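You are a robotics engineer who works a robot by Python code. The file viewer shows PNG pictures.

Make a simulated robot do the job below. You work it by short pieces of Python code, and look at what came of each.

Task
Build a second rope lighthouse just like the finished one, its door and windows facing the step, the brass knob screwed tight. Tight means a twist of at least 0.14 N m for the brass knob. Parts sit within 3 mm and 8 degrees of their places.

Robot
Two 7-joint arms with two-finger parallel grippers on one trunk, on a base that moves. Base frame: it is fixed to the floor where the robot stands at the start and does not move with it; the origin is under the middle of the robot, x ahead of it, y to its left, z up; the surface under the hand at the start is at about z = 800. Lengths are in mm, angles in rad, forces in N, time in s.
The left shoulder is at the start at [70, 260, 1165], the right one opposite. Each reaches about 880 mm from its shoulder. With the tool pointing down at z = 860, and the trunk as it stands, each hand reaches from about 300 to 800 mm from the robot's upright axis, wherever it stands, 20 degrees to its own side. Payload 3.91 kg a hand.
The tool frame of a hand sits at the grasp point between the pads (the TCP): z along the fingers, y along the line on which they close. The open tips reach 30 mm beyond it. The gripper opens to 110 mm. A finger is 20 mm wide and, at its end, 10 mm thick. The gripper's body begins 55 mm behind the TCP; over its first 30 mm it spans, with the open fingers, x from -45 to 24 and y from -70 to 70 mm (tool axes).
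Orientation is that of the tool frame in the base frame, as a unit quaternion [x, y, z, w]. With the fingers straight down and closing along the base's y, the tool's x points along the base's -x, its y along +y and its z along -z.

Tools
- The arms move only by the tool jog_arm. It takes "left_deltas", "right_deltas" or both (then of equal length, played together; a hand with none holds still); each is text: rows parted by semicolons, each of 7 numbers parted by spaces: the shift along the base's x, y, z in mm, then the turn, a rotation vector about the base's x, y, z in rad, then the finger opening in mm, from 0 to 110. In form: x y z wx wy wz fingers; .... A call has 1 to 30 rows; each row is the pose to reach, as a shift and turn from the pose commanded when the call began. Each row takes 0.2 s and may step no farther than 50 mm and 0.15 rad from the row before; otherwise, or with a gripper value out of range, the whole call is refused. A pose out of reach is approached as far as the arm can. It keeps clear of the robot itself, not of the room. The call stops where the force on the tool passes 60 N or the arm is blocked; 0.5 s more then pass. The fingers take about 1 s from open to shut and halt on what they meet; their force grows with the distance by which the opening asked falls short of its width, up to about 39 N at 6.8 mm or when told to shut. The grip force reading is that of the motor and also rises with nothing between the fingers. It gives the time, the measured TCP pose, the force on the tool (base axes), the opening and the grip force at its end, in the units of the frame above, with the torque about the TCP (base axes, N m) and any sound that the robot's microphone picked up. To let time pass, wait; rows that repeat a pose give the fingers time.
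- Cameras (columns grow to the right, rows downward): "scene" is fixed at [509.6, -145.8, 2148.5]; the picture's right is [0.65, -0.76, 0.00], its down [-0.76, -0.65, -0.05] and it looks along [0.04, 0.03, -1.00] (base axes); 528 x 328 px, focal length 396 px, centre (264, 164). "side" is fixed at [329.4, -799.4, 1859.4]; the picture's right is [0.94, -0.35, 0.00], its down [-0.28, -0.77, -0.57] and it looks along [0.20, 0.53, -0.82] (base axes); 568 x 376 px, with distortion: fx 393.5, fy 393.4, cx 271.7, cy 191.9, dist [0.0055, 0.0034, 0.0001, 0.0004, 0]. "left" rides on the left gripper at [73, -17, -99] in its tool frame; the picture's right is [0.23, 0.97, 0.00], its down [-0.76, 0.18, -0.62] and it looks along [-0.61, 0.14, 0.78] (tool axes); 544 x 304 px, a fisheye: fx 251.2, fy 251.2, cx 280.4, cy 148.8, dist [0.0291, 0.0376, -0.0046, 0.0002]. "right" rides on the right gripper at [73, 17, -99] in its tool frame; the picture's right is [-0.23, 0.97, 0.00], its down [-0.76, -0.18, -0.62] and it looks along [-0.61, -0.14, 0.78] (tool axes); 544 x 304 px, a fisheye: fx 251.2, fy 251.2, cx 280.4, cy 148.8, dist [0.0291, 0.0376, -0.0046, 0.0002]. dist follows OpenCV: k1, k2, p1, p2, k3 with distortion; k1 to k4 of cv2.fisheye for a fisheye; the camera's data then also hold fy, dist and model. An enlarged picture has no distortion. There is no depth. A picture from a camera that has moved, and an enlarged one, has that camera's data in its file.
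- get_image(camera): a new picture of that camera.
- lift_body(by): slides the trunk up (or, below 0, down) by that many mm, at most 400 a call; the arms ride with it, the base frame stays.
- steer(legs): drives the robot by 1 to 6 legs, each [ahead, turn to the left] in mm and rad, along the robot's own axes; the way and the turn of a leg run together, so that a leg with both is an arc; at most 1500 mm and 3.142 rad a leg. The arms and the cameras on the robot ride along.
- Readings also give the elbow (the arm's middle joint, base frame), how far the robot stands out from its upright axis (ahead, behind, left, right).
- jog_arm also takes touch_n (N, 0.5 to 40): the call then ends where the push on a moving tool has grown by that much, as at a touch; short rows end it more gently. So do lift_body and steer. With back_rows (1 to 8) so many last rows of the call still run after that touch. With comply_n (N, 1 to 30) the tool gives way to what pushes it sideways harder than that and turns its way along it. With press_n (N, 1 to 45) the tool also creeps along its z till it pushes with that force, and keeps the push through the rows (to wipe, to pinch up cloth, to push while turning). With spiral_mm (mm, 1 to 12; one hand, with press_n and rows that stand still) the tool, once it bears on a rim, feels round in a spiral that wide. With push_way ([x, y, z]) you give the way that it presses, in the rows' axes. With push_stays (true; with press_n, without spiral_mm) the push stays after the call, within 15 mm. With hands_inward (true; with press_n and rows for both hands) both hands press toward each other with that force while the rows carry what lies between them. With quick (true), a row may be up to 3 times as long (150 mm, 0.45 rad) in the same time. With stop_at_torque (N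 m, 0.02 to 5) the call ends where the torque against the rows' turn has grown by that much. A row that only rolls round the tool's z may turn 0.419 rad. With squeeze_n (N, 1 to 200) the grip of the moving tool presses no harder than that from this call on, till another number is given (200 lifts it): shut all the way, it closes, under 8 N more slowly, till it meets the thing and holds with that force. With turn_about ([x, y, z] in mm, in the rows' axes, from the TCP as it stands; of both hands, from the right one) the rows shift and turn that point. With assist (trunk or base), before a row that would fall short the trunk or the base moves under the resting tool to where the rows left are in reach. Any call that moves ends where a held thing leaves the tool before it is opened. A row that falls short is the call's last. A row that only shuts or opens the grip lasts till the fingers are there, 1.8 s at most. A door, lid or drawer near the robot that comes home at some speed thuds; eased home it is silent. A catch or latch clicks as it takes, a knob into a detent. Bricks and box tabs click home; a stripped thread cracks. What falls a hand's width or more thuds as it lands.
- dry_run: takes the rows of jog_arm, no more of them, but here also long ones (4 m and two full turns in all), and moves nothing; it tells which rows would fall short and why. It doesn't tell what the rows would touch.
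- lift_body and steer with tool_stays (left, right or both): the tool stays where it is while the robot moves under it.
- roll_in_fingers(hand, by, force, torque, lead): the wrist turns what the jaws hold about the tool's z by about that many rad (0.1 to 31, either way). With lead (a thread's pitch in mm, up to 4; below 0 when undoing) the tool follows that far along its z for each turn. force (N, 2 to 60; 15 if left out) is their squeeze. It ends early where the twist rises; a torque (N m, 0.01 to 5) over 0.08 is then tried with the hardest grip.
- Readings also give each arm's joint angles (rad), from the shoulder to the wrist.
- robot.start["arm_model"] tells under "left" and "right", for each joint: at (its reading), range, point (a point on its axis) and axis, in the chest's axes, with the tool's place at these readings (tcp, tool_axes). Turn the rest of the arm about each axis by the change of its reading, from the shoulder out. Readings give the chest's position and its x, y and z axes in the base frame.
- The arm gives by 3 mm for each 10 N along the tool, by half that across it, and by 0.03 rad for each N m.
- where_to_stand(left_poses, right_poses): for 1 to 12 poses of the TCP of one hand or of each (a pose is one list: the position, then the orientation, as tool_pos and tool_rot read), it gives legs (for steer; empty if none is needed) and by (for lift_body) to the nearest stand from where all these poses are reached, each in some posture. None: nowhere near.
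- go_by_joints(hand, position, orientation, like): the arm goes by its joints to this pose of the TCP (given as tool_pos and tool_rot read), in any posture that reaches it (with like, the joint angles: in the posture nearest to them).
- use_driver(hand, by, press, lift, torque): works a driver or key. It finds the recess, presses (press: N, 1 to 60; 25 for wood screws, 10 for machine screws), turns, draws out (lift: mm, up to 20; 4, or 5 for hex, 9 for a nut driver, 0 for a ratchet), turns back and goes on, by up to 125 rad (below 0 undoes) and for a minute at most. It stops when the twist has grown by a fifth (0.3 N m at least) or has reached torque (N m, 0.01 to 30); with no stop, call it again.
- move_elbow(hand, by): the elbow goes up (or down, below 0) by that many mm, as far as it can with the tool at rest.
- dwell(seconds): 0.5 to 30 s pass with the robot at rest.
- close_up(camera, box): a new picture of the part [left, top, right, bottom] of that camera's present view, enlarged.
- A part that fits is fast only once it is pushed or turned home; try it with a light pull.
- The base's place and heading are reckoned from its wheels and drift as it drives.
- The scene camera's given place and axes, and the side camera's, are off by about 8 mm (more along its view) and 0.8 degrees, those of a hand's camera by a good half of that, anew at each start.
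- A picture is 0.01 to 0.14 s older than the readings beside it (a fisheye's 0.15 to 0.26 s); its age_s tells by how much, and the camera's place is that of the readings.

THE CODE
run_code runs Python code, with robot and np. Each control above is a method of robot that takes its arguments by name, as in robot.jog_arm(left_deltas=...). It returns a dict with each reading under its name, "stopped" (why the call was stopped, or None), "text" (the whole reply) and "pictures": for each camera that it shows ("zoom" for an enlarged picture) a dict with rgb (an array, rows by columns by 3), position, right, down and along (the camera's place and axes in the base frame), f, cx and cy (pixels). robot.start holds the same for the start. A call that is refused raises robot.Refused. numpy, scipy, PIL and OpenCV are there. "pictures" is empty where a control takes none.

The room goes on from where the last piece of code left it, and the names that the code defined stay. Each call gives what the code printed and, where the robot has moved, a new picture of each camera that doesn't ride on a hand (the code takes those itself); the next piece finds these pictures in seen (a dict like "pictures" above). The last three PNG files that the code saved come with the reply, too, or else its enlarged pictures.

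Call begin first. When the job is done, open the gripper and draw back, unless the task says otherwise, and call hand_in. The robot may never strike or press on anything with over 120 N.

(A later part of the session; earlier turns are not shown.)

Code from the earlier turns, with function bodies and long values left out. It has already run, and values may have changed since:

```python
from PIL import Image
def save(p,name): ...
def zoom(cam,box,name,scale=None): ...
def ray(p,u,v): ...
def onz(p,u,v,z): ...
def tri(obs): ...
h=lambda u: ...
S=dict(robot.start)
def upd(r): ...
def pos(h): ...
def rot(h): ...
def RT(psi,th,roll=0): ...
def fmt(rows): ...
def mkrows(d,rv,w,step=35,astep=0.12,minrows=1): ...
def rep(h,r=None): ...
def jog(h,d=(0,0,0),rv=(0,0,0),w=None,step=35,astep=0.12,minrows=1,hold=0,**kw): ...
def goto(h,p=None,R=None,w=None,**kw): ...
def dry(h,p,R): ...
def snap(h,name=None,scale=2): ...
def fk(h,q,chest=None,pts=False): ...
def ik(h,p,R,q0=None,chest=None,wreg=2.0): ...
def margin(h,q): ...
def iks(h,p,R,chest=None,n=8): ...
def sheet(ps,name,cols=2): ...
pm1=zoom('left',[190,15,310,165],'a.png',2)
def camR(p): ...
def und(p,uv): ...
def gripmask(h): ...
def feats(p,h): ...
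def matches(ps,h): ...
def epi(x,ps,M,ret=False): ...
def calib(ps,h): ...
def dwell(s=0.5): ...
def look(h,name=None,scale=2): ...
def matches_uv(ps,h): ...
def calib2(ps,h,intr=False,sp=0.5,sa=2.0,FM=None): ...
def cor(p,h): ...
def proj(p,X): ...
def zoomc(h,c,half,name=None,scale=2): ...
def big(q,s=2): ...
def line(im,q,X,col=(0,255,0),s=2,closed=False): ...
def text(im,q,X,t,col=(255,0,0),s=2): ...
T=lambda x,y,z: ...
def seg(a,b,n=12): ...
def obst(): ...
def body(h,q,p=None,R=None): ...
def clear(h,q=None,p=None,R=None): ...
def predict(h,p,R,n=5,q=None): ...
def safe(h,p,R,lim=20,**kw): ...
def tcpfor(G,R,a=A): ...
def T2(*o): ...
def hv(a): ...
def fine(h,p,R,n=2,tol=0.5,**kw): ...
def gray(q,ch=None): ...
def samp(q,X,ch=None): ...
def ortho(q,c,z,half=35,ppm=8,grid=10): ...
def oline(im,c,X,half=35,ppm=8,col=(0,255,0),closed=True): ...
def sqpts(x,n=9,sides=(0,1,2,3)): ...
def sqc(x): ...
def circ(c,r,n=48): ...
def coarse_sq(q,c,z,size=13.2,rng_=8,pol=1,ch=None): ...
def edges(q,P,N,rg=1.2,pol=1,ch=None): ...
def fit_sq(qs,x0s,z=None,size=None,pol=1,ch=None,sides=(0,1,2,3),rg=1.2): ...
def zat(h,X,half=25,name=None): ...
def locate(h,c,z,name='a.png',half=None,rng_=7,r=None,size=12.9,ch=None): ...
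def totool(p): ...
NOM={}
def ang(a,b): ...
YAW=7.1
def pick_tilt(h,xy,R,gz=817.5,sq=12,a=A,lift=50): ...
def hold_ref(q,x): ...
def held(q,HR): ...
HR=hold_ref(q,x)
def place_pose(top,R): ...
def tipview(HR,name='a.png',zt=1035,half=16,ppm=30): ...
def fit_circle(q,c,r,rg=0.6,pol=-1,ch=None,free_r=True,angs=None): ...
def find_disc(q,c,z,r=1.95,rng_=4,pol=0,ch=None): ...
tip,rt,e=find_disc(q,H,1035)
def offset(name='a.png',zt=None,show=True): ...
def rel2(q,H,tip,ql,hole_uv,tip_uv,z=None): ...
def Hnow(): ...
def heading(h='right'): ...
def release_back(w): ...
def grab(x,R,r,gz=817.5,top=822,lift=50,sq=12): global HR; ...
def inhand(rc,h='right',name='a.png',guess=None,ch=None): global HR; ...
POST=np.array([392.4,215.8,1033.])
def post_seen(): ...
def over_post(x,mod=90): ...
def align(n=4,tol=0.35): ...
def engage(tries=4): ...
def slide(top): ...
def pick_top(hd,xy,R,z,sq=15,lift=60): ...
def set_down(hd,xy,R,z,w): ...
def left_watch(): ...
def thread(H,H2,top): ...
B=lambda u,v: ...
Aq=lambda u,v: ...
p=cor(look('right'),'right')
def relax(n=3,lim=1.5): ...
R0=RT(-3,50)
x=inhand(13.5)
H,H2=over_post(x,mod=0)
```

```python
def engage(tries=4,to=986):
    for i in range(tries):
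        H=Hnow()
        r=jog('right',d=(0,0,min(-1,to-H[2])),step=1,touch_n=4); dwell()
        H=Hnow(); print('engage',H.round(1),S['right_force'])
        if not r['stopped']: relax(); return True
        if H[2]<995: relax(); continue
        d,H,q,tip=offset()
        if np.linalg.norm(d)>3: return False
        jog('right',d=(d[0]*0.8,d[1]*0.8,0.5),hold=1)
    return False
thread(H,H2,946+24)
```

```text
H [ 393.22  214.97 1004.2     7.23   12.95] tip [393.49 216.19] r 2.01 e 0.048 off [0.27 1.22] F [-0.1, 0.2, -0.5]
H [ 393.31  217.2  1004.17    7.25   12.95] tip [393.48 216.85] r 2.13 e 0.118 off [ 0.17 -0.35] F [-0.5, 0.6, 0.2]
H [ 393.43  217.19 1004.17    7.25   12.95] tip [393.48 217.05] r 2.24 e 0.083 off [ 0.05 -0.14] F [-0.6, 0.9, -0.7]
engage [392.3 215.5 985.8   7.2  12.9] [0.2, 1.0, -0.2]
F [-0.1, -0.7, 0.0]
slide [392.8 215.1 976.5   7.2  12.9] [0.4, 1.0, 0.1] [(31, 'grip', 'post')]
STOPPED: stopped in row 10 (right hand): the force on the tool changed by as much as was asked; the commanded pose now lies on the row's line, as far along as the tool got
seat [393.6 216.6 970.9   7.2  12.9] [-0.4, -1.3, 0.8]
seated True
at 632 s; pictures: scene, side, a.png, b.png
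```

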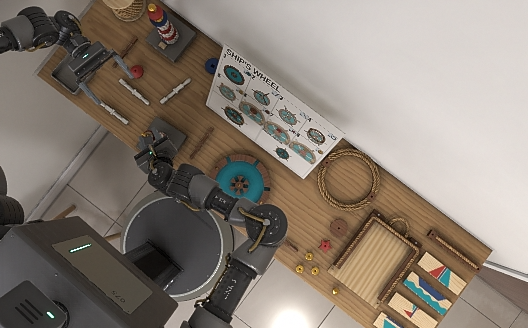

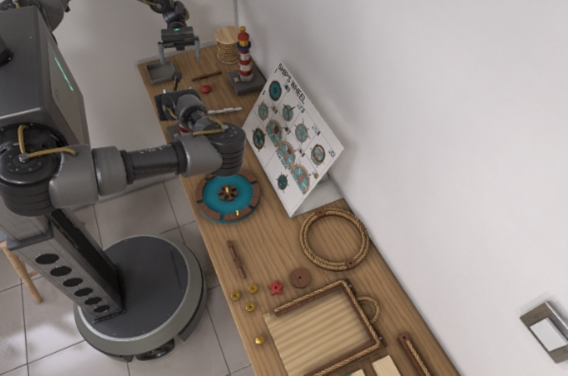

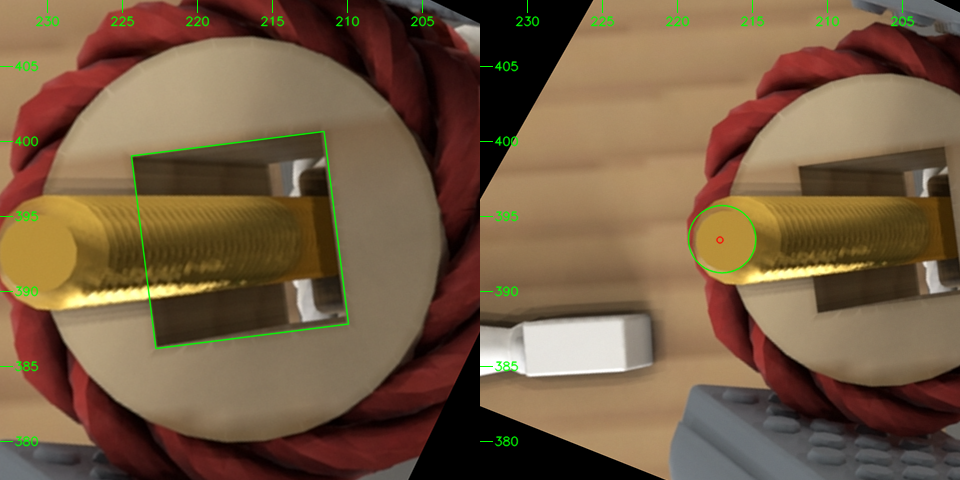

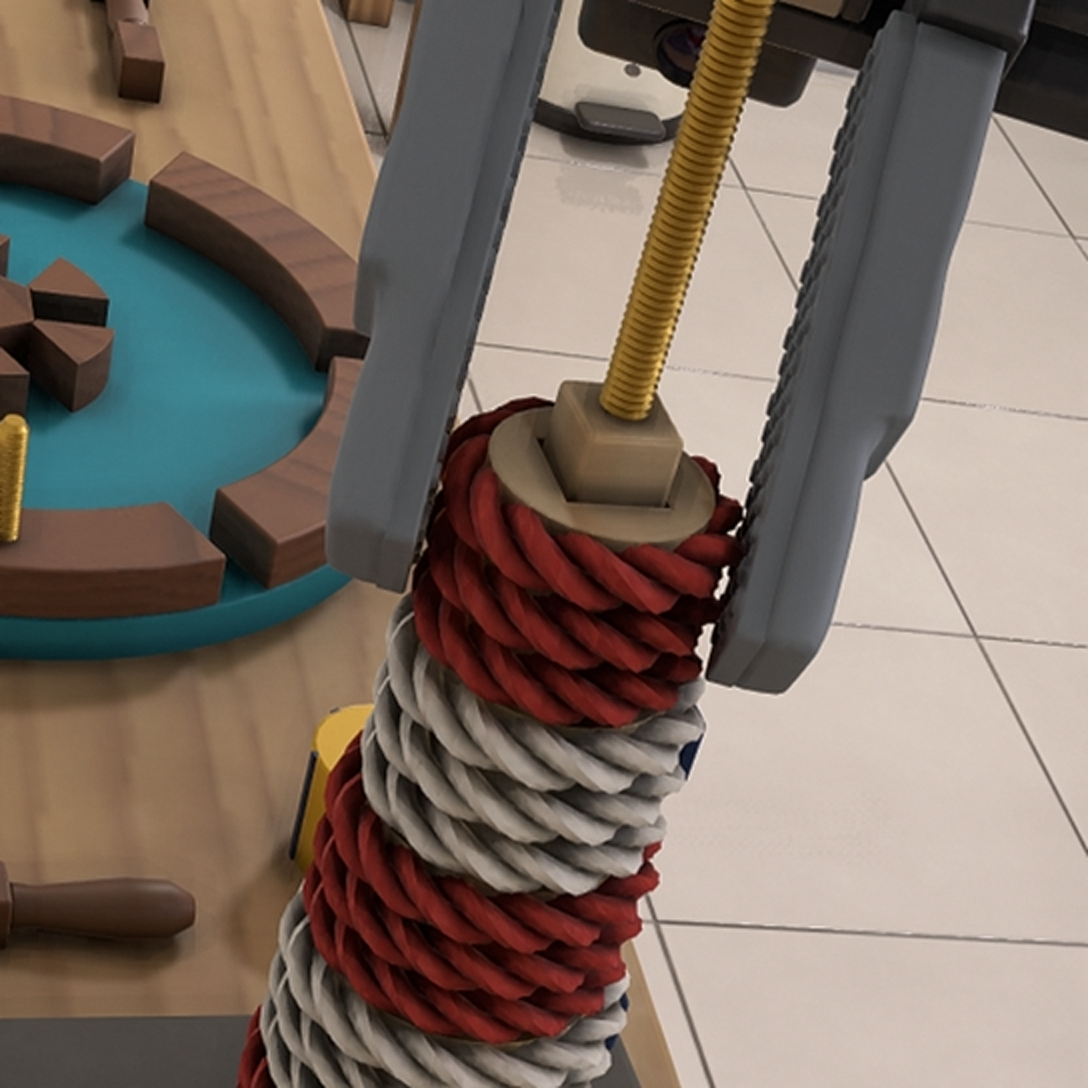

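```python
release_back(56)
safe('right',[420,-20,1080],RT(70,50))
safe('left',[490,370,1100],RT(-70,50),w=70)
safe('left',[570,310,1080],RT(-35,45))
pA=cor(look('left','a.png'),'left')
R=RT(-50,22)
print(dry('left',tcpfor([701,255,880],R),R),predict('left',tcpfor([701,255,880],R),R))
print(dry('left',tcpfor([701,255,810],R),R),predict('left',tcpfor([701,255,810],R),R))
safe('left',[640,300,1000],RT(-50,35))
pB=cor(look('left','b.png'),'left')
```

```text
right pos [387.6 203.3 975.7] F [0.6, -0.6, 0.1] T [0.01, -0.01, -0.01] w 56.1 g 0.1 q [1.299, -0.037, -1.806, 1.826, -0.497, -0.641, -1.457] elb [429.7, -215.1, 1183.7] stop: None
SHORT 4.0 0.005 time: 637.0
left_tool_pos: [442.0, 384.8, 1028.3]
left_tool_rot: [-0.492, 0.587, -0.41, -0.495]
left_force: [0.1, -0.1, -0.3]
left_wrist_torque: [0.01, 0.04, 0.01]
left_width: 109.9
left_grasp_force: 0.0
left_joint angles: [1.421, 1.162, -2.03, 1.41, -0.422, 1.403, -2.578]
left_elbow: [241.5, 592.4,
   right [ 416.8  -20.8 1082.3] q [1.56, 0.588, -1.752, 2.353, -0.595, -0.494, -1.323] clear [(256, 'grip', 'post'), (261, 'grip', 'board')]
   left [ 490.1  371.4 1099.7] q [1.712, 1.358, -1.817, 1.885, -0.717, 0.513, -2.068] clear [(26, 'upper', 'lwall'), (36, 'fore', 'lwall')]
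   left [ 570.   310.1 1080.6] q [1.696, 1.124, -1.829, 2.023, -0.654, -0.206, -1.381] clear [(62, 'upper', 'lwall'), (72, 'fore', 'lwall')]
every row is in reach ([(28, 'grip', 'board'), (31, 'grip', 'bwall'), (33, 'cam', 'board')], array([ 1.47,  0.44, -2.04,  0.99, -0.7 ,  0.28, -1.74]))
every row is in reach ([(23, 'grip', 'board'), (31, 'grip', 'bwall'), (33, 'cam', 'bwall')], array([ 1.34,  0.35, -2.09,  0.78, -0.58,  0.34, -1.77]))
   left [638.2 299.5 998.8] q [1.588, 0.85, -1.885, 1.538, -0.661, 0.122, -1.709] clear [(26, 'grip', 'model'), (63, 'neck', 'model')]
at 644 s; pictures: scene, side, a.png, b.png
```

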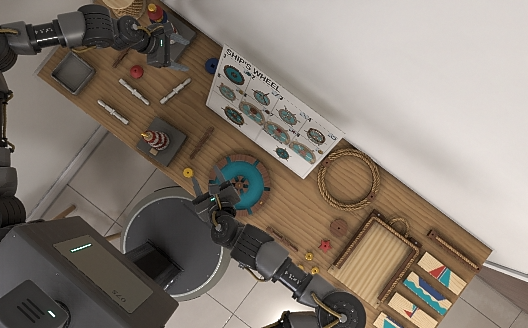

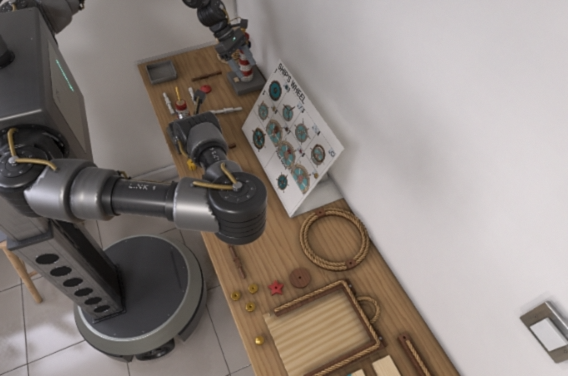

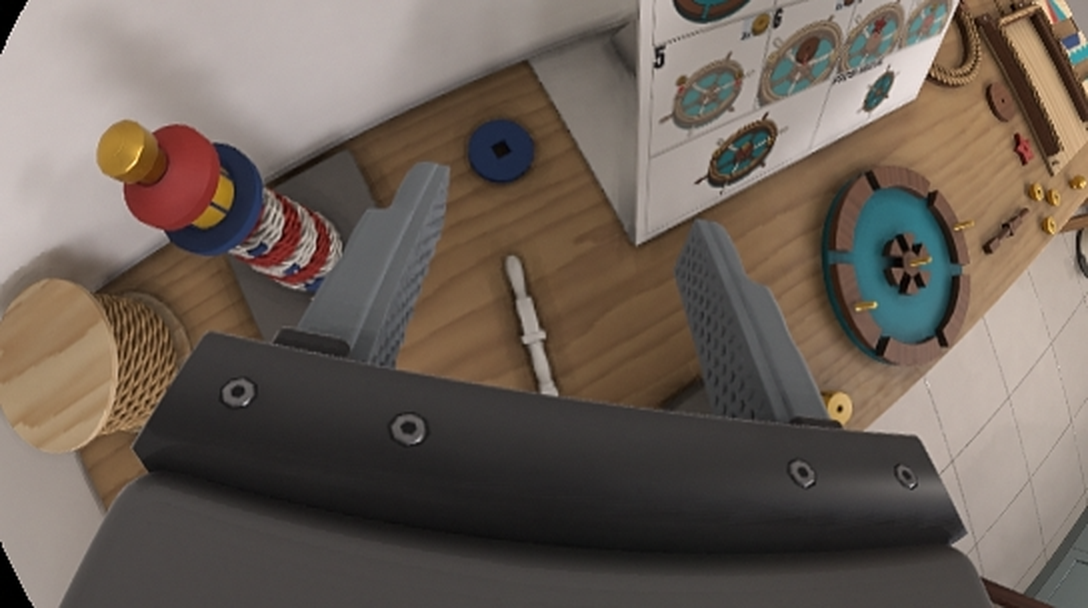

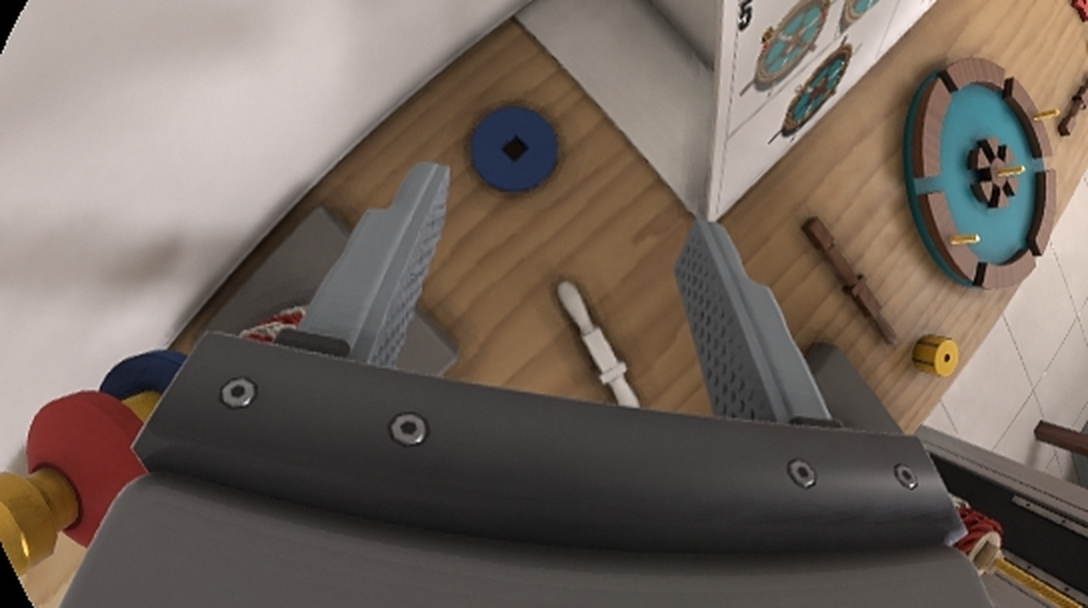

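```python
print('model knob',tri([(pA,h(122),h(147)),(pm1c:=cor(pm1,'left'),h(602),h(195))]))
print('board corner',onz(pA,h(638),h(245),799).round(1),'stand back',onz(pA,h(527),h(62),799).round(1),onz(pB,h(515),h(17),799).round(1))
print('wall foot',onz(pB,h(345),h(160),798).round(1))
# board's left edge: intersect rays with the vertical plane through the stand's edge
a=onz(pA,h(638),h(245),799); b=onz(pA,h(527),h(62),799); n=np.cross(b-a,[0,0,1])
for P_,u,v in ((pA,637,120),(pA,638,2),(pB,718,100),(pB,722,2)):
    o,d=ray(P_,h(u),h(v)); print((o+d*((a-o)@n)/(d@n)).round())
q=zoomc('left',proj(pB,[701,255,806])[0],35); x0=coarse_sq(q,(701,255),806,12.9); xg,e=fit_sq([q],[x0],z=806); print(xg,e)
print(fit_circle(q,xg[:3],26,2,0,ch=(-1,0,1)))
im=ortho(q,xg,806,35,10); oline(im,xg,sqc(xg),35,10); Image.fromarray(im).save('a.png')
```

```text
model knob (array([ 680.3,  427.6, 1048.7]), [0.4, 0.4])
board corner [581.2 183.8 799. ] stand back [773.3 198.9 799. ] [774.8 196.  799. ]
wall foot [767.1 343.7 798. ]
[650. 189. 913.]
[690. 192. 988.]
[648. 189. 920.]
[676. 191. 968.]
[700.23 254.96 806.     6.24  13.07] 0.02
(array([700.18292436, 255.01918172, 806.        ]), np.float64(27.38167364334859), 0.047930350418784684)
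at 644 s; pictures: a.png
```

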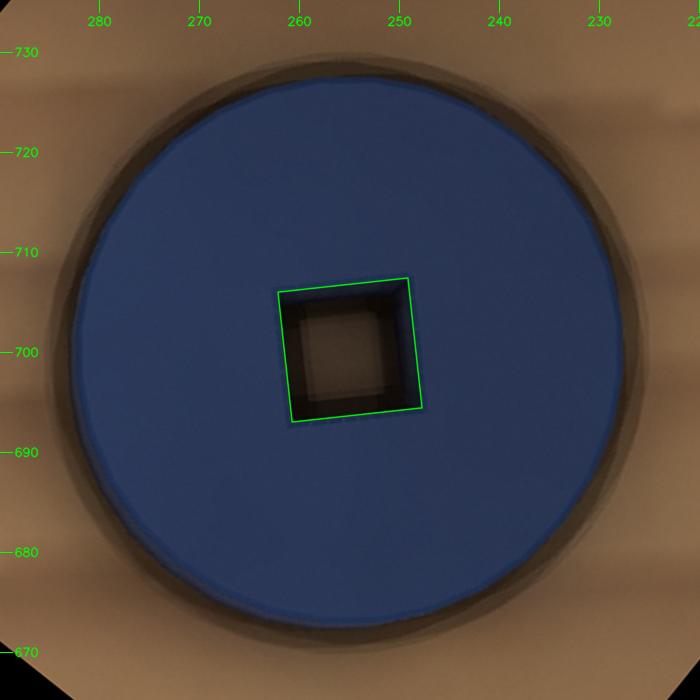

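```python
def obst():
    O={}
    O['post']=(seg([POST[0],POST[1],820],[POST[0],POST[1],POST[2]],22),8)
    O['tower']=(seg([POST[0],POST[1],820],[POST[0],POST[1],960],15),28)
    O['model']=(seg([680,428,820],[680,428,1030],22),28)
    O['spool']=(seg([672,622,800],[672,622,860],5),65)
    a,b,c,d=np.array([[581,184,800],[610,-230,800],[755,-222,1065],[730,195,1062.]])
    O['board']=(np.array([a+(b-a)*s+(d-a)*t for s in np.linspace(0,1,22) for t in np.linspace(0,1,30)]),3)
    return O
R=RT(-50,22)
def tcpK(c,z,R,psi,back=2.5): return np.array([c[0],c[1],z])-back*hv(psi)-R.apply([-10,0,30])
safe('left',tcpK(xg,900,R,-50)+[-10,12,0],R,step=15,lim=15)
safe('left',tcpK(xg,835,R,-50),R,step=12,lim=15,touch_n=4)
x,q=locate('left',xg,808,r=27)
```

```text
left [689.4 271.5 930.3] q [1.527, 0.51, -1.979, 1.089, -0.785, 0.244, -1.749] clear [(39, 'grip', 'bwall'), (41, 'cam', 'bwall')]
SHORT 3.6 0.007 time: 649.1
left_tool_pos: [695.6, 257.0, 869.4]
left_tool_rot: [0.89, -0.414, 0.175, 0.078]
left_force: [-0.6, 0.3, 0.4]
left_wrist_torque: [0.02, -0.03, 0.0]
left_width: 70.1
left_grasp_force: 0.0
left_joint angles: [1.403, 0.419, -1.998, 0.923, -0.695, 0.253, -1.78]
left_elbow: [419.2, 389.9, 121
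   left [695.6 257.  869.4] q [1.403, 0.419, -1.998, 0.923, -0.695, 0.253, -1.78] clear [(23, 'grip', 'board'), (34, 'grip', 'bwall')]
located [700.29 255.76 808.     6.25  13.05] 0.0
at 650 s; pictures: scene, side, a.png
```

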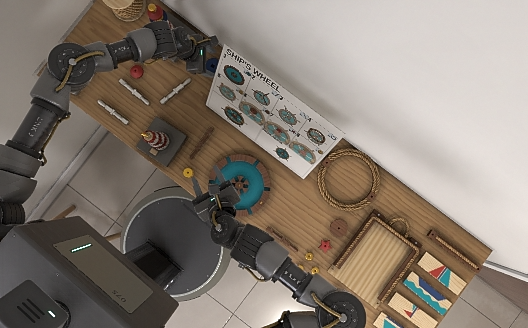

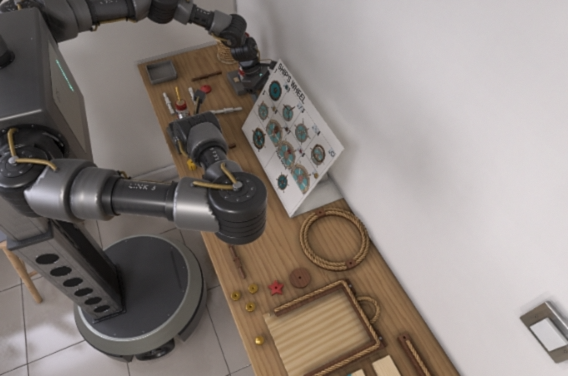

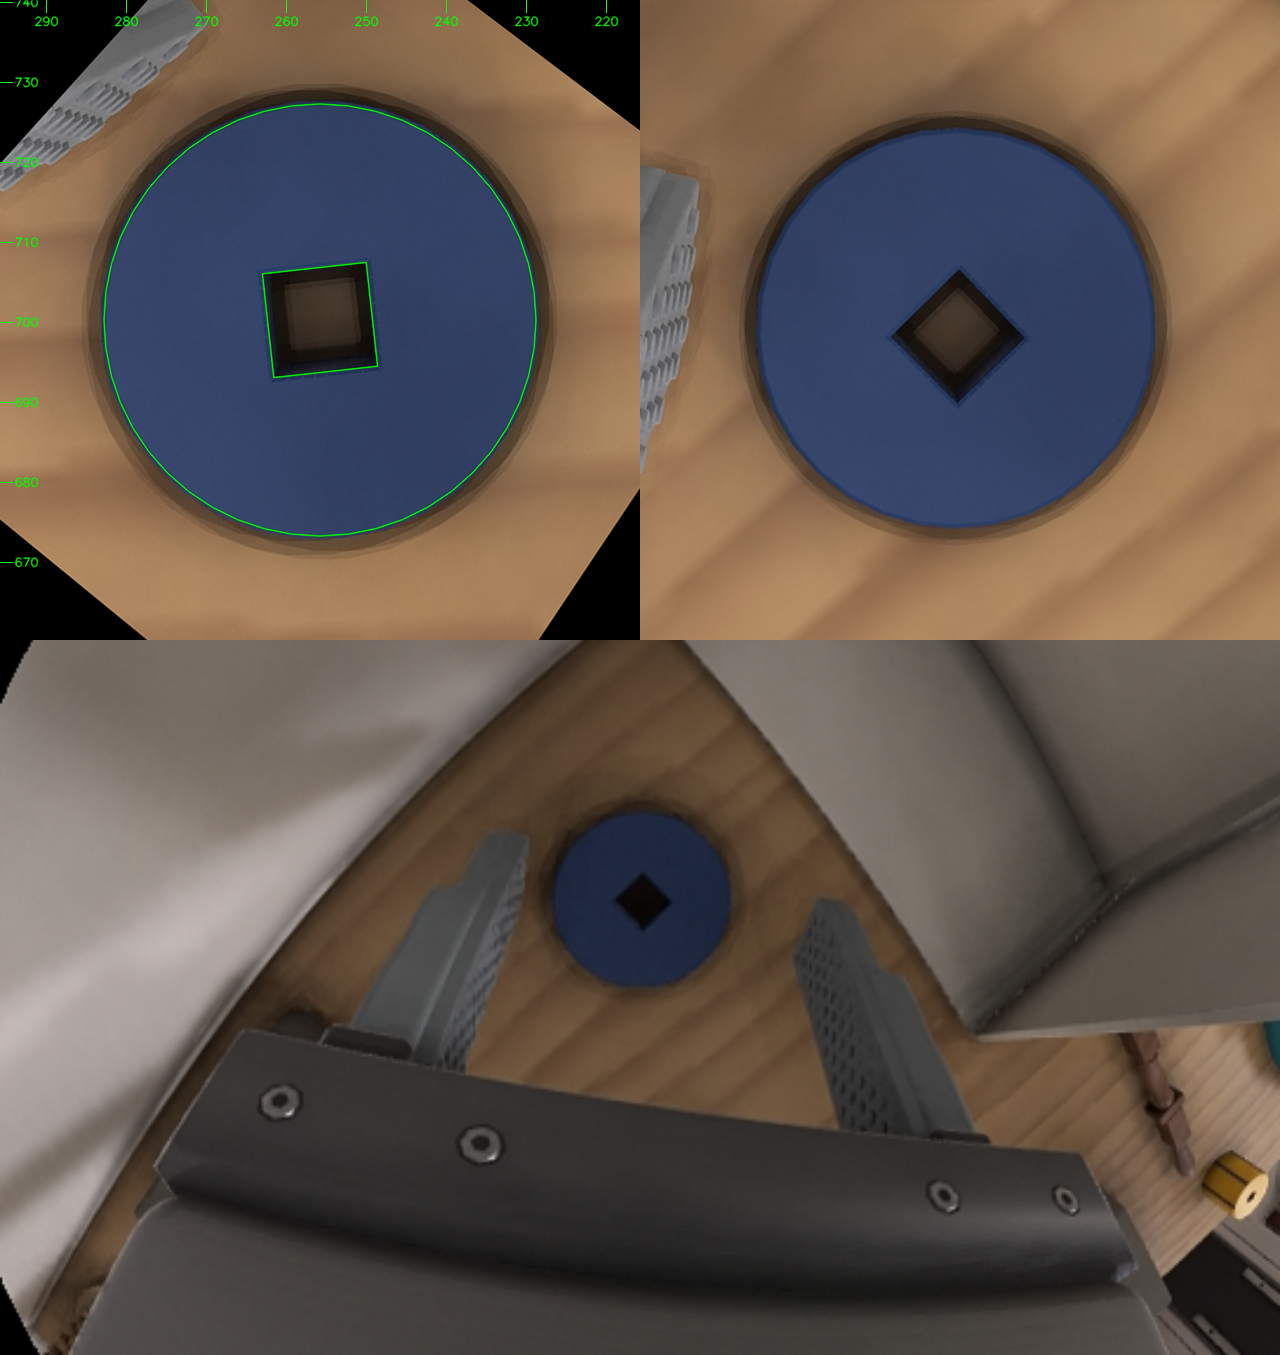

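```python
goto('left',tcpK(x,812,R,-50),R,step=6,touch_n=4); fine('left',tcpK(x,812,R,-50),R,1)
r=jog('left',d=(0,0,-20),step=1,touch_n=2.5); dwell(); rep('left'); print('corner z',(pos('left')+rot('left').apply([-10,0,30])).round(1))
assert r['stopped']
jog('left',d=(0,0,1.0),hold=1); dwell(); rep('left')
x1_,q=locate('left',x,808,'b.png',r=27)
jog('left',w=0,squeeze_n=18); dwell(); rep('left'); z0=pos('left')[2]
jog('left',d=(0,0,30),step=6); 
x,q=locate('left',x1_,808+30,r=27); rep('left')
```

```text
STOPPED: stopped in row 14 (left hand): the force on the tool changed by as much as was asked; the commanded pose now lies on the row's line, as far along as the tool got
left pos [695.4 259.6 831.7] F [-1.0, 0.3, 0.5] T [0.06, -0.02, 0.0] w 70.1 g 0.0 q [1.33, 0.361, -2.025, 0.778, -0.648, 0.314, -1.82] elb [419.2, 366.1, 1190.9] stop: None
corner z [696.6 258.2 800.1]
left pos [696.7 259.2 832.7] F [0.1, -0.4, -0.5] T [0.0, 0.01, 0.01] w 70.1 g 0.0 q [1.332, 0.361, -2.025, 0.78, -0.648, 0.314, -1.82] elb [419.0, 365.1, 1191.5] stop: None
located [700.56 255.52 808.     6.19  13.03] 0.0
left pos [697.1 259.  832.4] F [0.7, 0.5, 0.5] T [-0.01, -0.02, 0.02] w 52.4 g 15.6 q [1.332, 0.36, -2.025, 0.775, -0.649, 0.319, -1.82] elb [418.5, 368.0, 1192.6] stop: None
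located [698.48 254.39 838.     7.05  13.74] 0.02
left pos [695.8 261.  862.8] F [-1.2, -0.6, -0.1] T [0.0, 0.02, 0.03] w 52.4 g 15.9 q [1.395, 0.407, -2.005, 0.885, -0.695, 0.283, -1.796] elb [424.6, 385.6, 1215.6] stop: None
at 662 s; pictures: scene, side, b.png, a.png
```

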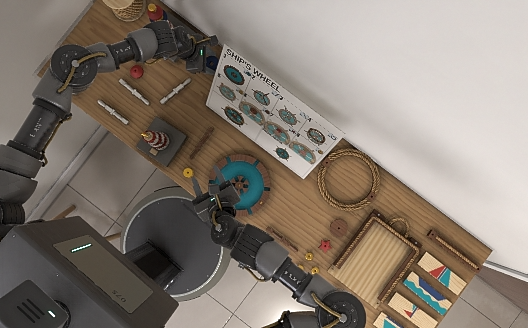

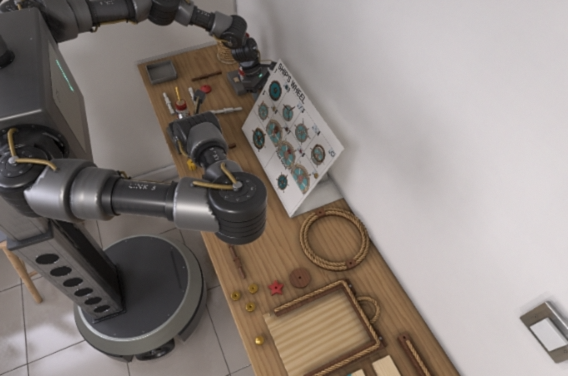

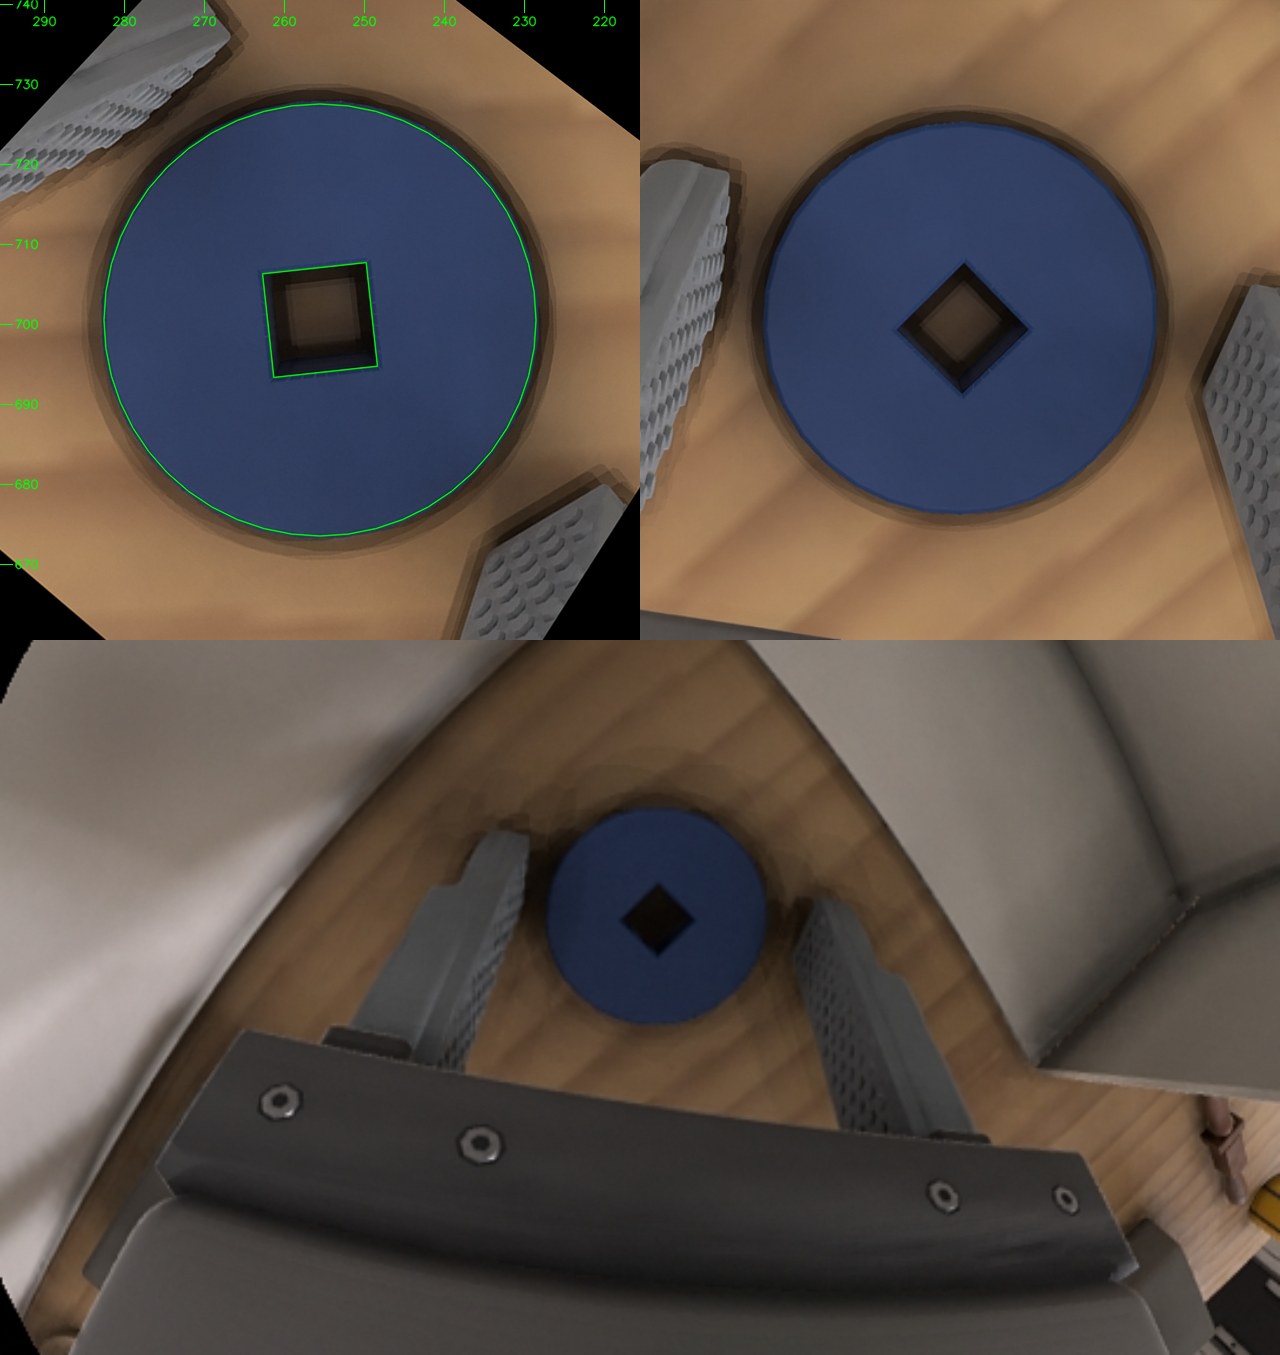

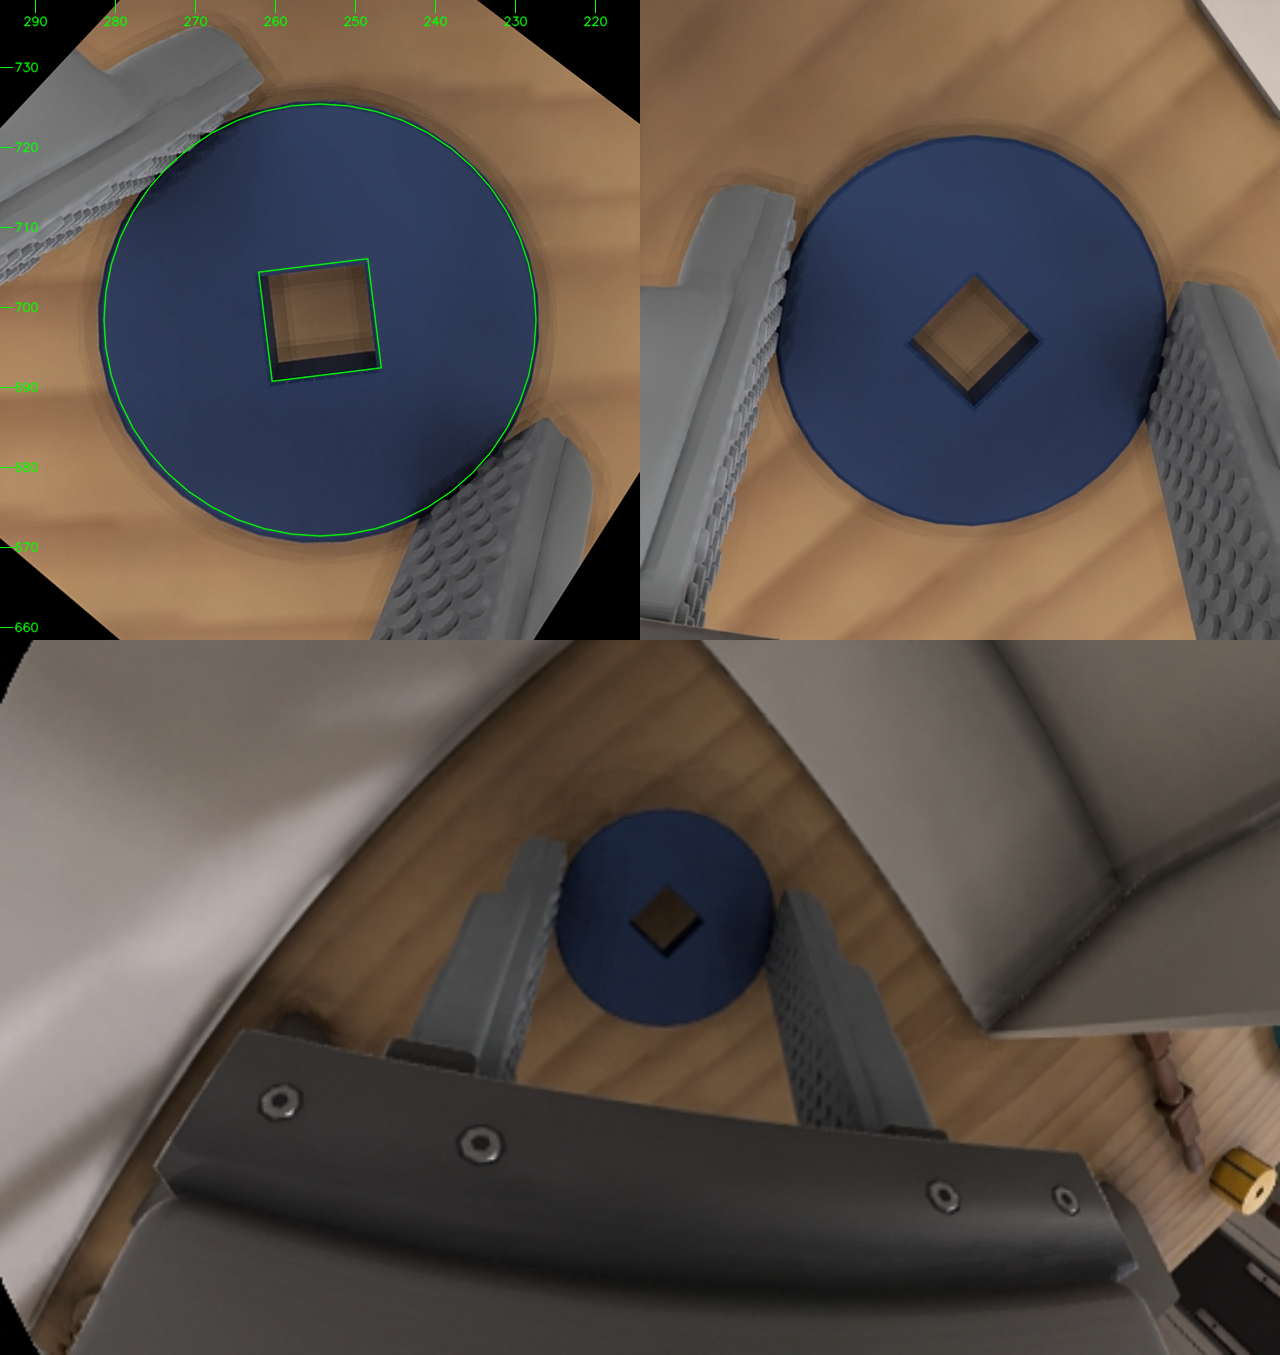

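```python
BL=(-1,0,1)
def inhand_c(hd,g,rc,yaw=None,ch=None,angs=None,name='a.png',half=62,pol=0):
    global HR
    dwell(); p=cor(snap(hd),hd); q=zoomc(hd,proj(p,g[:3])[0],half)
    c,r,e=fit_circle(q,g[:3],rc,1.5,pol,ch,angs=angs); c,r,e=fit_circle(q,c,r,0.4,pol,ch,angs=angs)
    print('circle',c.round(2),round(r,2),round(e,3))
    o=q['position']; X=o+(c-o)*rc/r
    x=np.r_[X,g[3] if yaw is None else yaw,12.9]
    return q,x
q,xx=inhand_c('left',x,27.2,ch=BL,angs=[a for a in range(0,360,6) if not(15<a<70 or 195<a<250)])
xs,e=fit_sq([q],[xx],z=xx[2],pol=-1,ch=BL,rg=0.6,sides=(0,1,2,3)); print(xx.round(2),xs,e)
im=ortho(q,xx,xx[2],32,12); oline(im,xx,circ(xx,27.2),32,12); oline(im,xx,sqc(xx),32,12); Image.fromarray(im).save('a.png')
def setHR(hd,q,x):
    global HR
    HR=hold_ref(q,x); n=cor(NOM[hd],hd); HR['t']=n['position']+camR(n)@HR['c']; print('t',HR['t'].round(2))
setHR('left',q,xx)
safe('left',tcpK(xg,900,R,-50)+[-10,12,0],R,step=12,lim=15)
safe('left',[630,295,990],R,step=15,lim=15)
safe('left',[540,280,1100],R,step=20,lim=15)
```

```text
circle [698.07 254.47 838.  ] 27.59 0.048
[698.5  254.39 840.     7.05  12.9 ] [698.5  254.41 840.     7.3   14.  ] 0.04
t [-2.41  1.29 23.02]
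   left [686.4 268.1 932.7] q [1.525, 0.517, -1.965, 1.107, -0.791, 0.229, -1.744] clear [(40, 'cam', 'board'), (41, 'grip', 'bwall')]
   left [631.7 295.2 988.1] q [1.646, 0.723, -1.927, 1.47, -0.89, 0.124, -1.653] clear [(32, 'grip', 'model'), (69, 'neck', 'model')]
   left [ 540.   280.2 1102.1] q [1.883, 0.887, -1.838, 1.941, -1.1, 0.105, -1.351] clear [(116, 'upper', 'lwall'), (126, 'fore', 'lwall')]
at 668 s; pictures: scene, side, a.png
```

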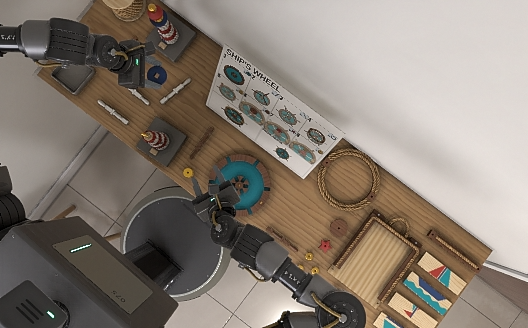

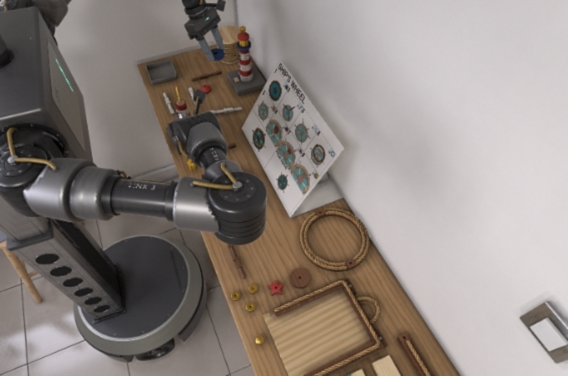

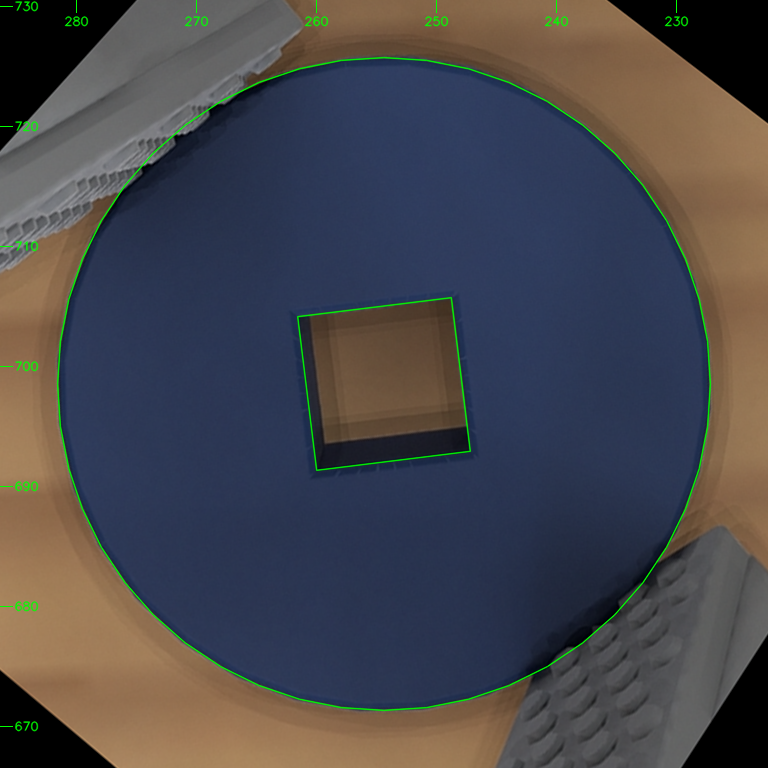

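```python
r=upd(robot.lift_body(by=90)); rep('left'); rep('right')
safe('right',[385,45,1025],RT(85,80))
R=RT(-50+YAW-7.1,22)
safe('left',place_pose([355,262,1075],R),R,step=20)
dwell(); p=cor(snap('left','a.png'),'left')
q=zoomc('left',proj(p,[390,218,1010])[0],45,'b.png')
tipL,rt,e=find_disc(q,(390,218),1034.5,r=2.0,rng_=5); print(tipL,rt,e)
```

```text
left pos [ 541.3  279.6 1190.3] F [-1.0, 0.7, -0.2] T [-0.01, 0.03, 0.0] w 52.4 g 14.8 q [1.897, 0.885, -1.847, 1.939, -1.098, 0.113, -1.347] elb [320.6, 533.3, 1452.9] stop: None
right pos [ 417.2  -20.3 1170.3] F [0.3, -0.1, 0.9] T [0.02, -0.03, 0.01] w 56.1 g 0.0 q [1.585, 0.585, -1.745, 2.361, -0.611, -0.483, -1.29] elb [404.6, -444.3, 1376.8] stop: None
   right [ 383.8   45.4 1024. ] q [0.84, 0.553, -1.716, 1.89, 0.063, 0.051, -2.353] clear [(191, 'grip', 'table'), (203, 'neck', 'table')]
Traceback (most recent call last):
  File "code95", line 5, in <module>
    safe('left',place_pose([355,262,1075],R),R,step=20)
    ~~~~^^^^^^^^^^^^^^^^^^^^^^^^^^^^^^^^^^^^^^^^^^^^^^^
  File "code18", line 43, in safe
    assert 'every row' in t,t
           ^^^^^^^^^^^^^^^^
AssertionError: left hand would fall short: row 5 (row 5: joint 3, 4 at its end (1 is at the shoulder); short by 23.0 mm and 0.0 rad; the last pose is in reach with the trunk moved by -250.0 mm; with assist the robot looks for a place from which the rows are in reach)
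at 671 s; pictures: scene, side
```

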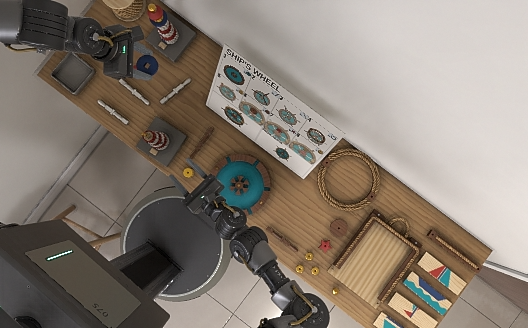

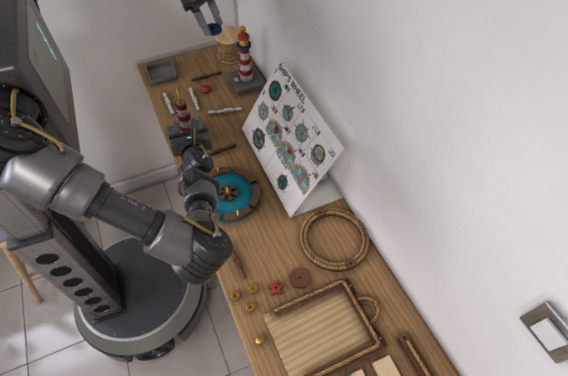

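```python
for z in (1065,982): print(dry('left',place_pose([390,218,z],R),R),predict('left',place_pose([390,218,z],R),R))
safe('left',place_pose([430,230,1090],R),R,step=20)
safe('left',place_pose([390,218,1062],R),R,step=12)
fine('left',place_pose([390,218,1056],R),R,1,step=4,touch_n=2.5)
p=cor(snap('left'),'left'); H=held(p,HR); print(H.round(2))
q=zoomc('left',proj(p,H[:3])[0],45,'a.png')
pr=cor(snap('right'),'right'); qr=zoomc('right',proj(pr,[POST[0],POST[1],1020])[0],60,'b.png')
```

```text
every row is in reach ([(99, 'grip', 'post'), (106, 'neck', 'post'), (107, 'upper', 'lwall')], array([ 1.66,  0.86, -1.94,  2.47, -1.01, -0.44, -0.97]))
every row is in reach ([(22, 'grip', 'post'), (31, 'neck', 'post'), (53, 'grip', 'post')], array([ 1.42,  0.86, -1.99,  2.32, -0.83, -0.59, -1.25]))
   left [ 426.4  235.2 1110.1] q [1.721, 0.895, -1.897, 2.361, -1.023, -0.276, -1.059] clear [(114, 'upper', 'lwall'), (116, 'grip', 'post')]
   left [ 387.9  224.9 1085.8] q [1.637, 0.869, -1.923, 2.477, -1.021, -0.449, -0.983] clear [(98, 'grip', 'post'), (105, 'neck', 'post')]
[ 388.79  218.28 1055.07    6.82   12.9 ]
at 677 s; pictures: scene, side, a.png, b.png
```

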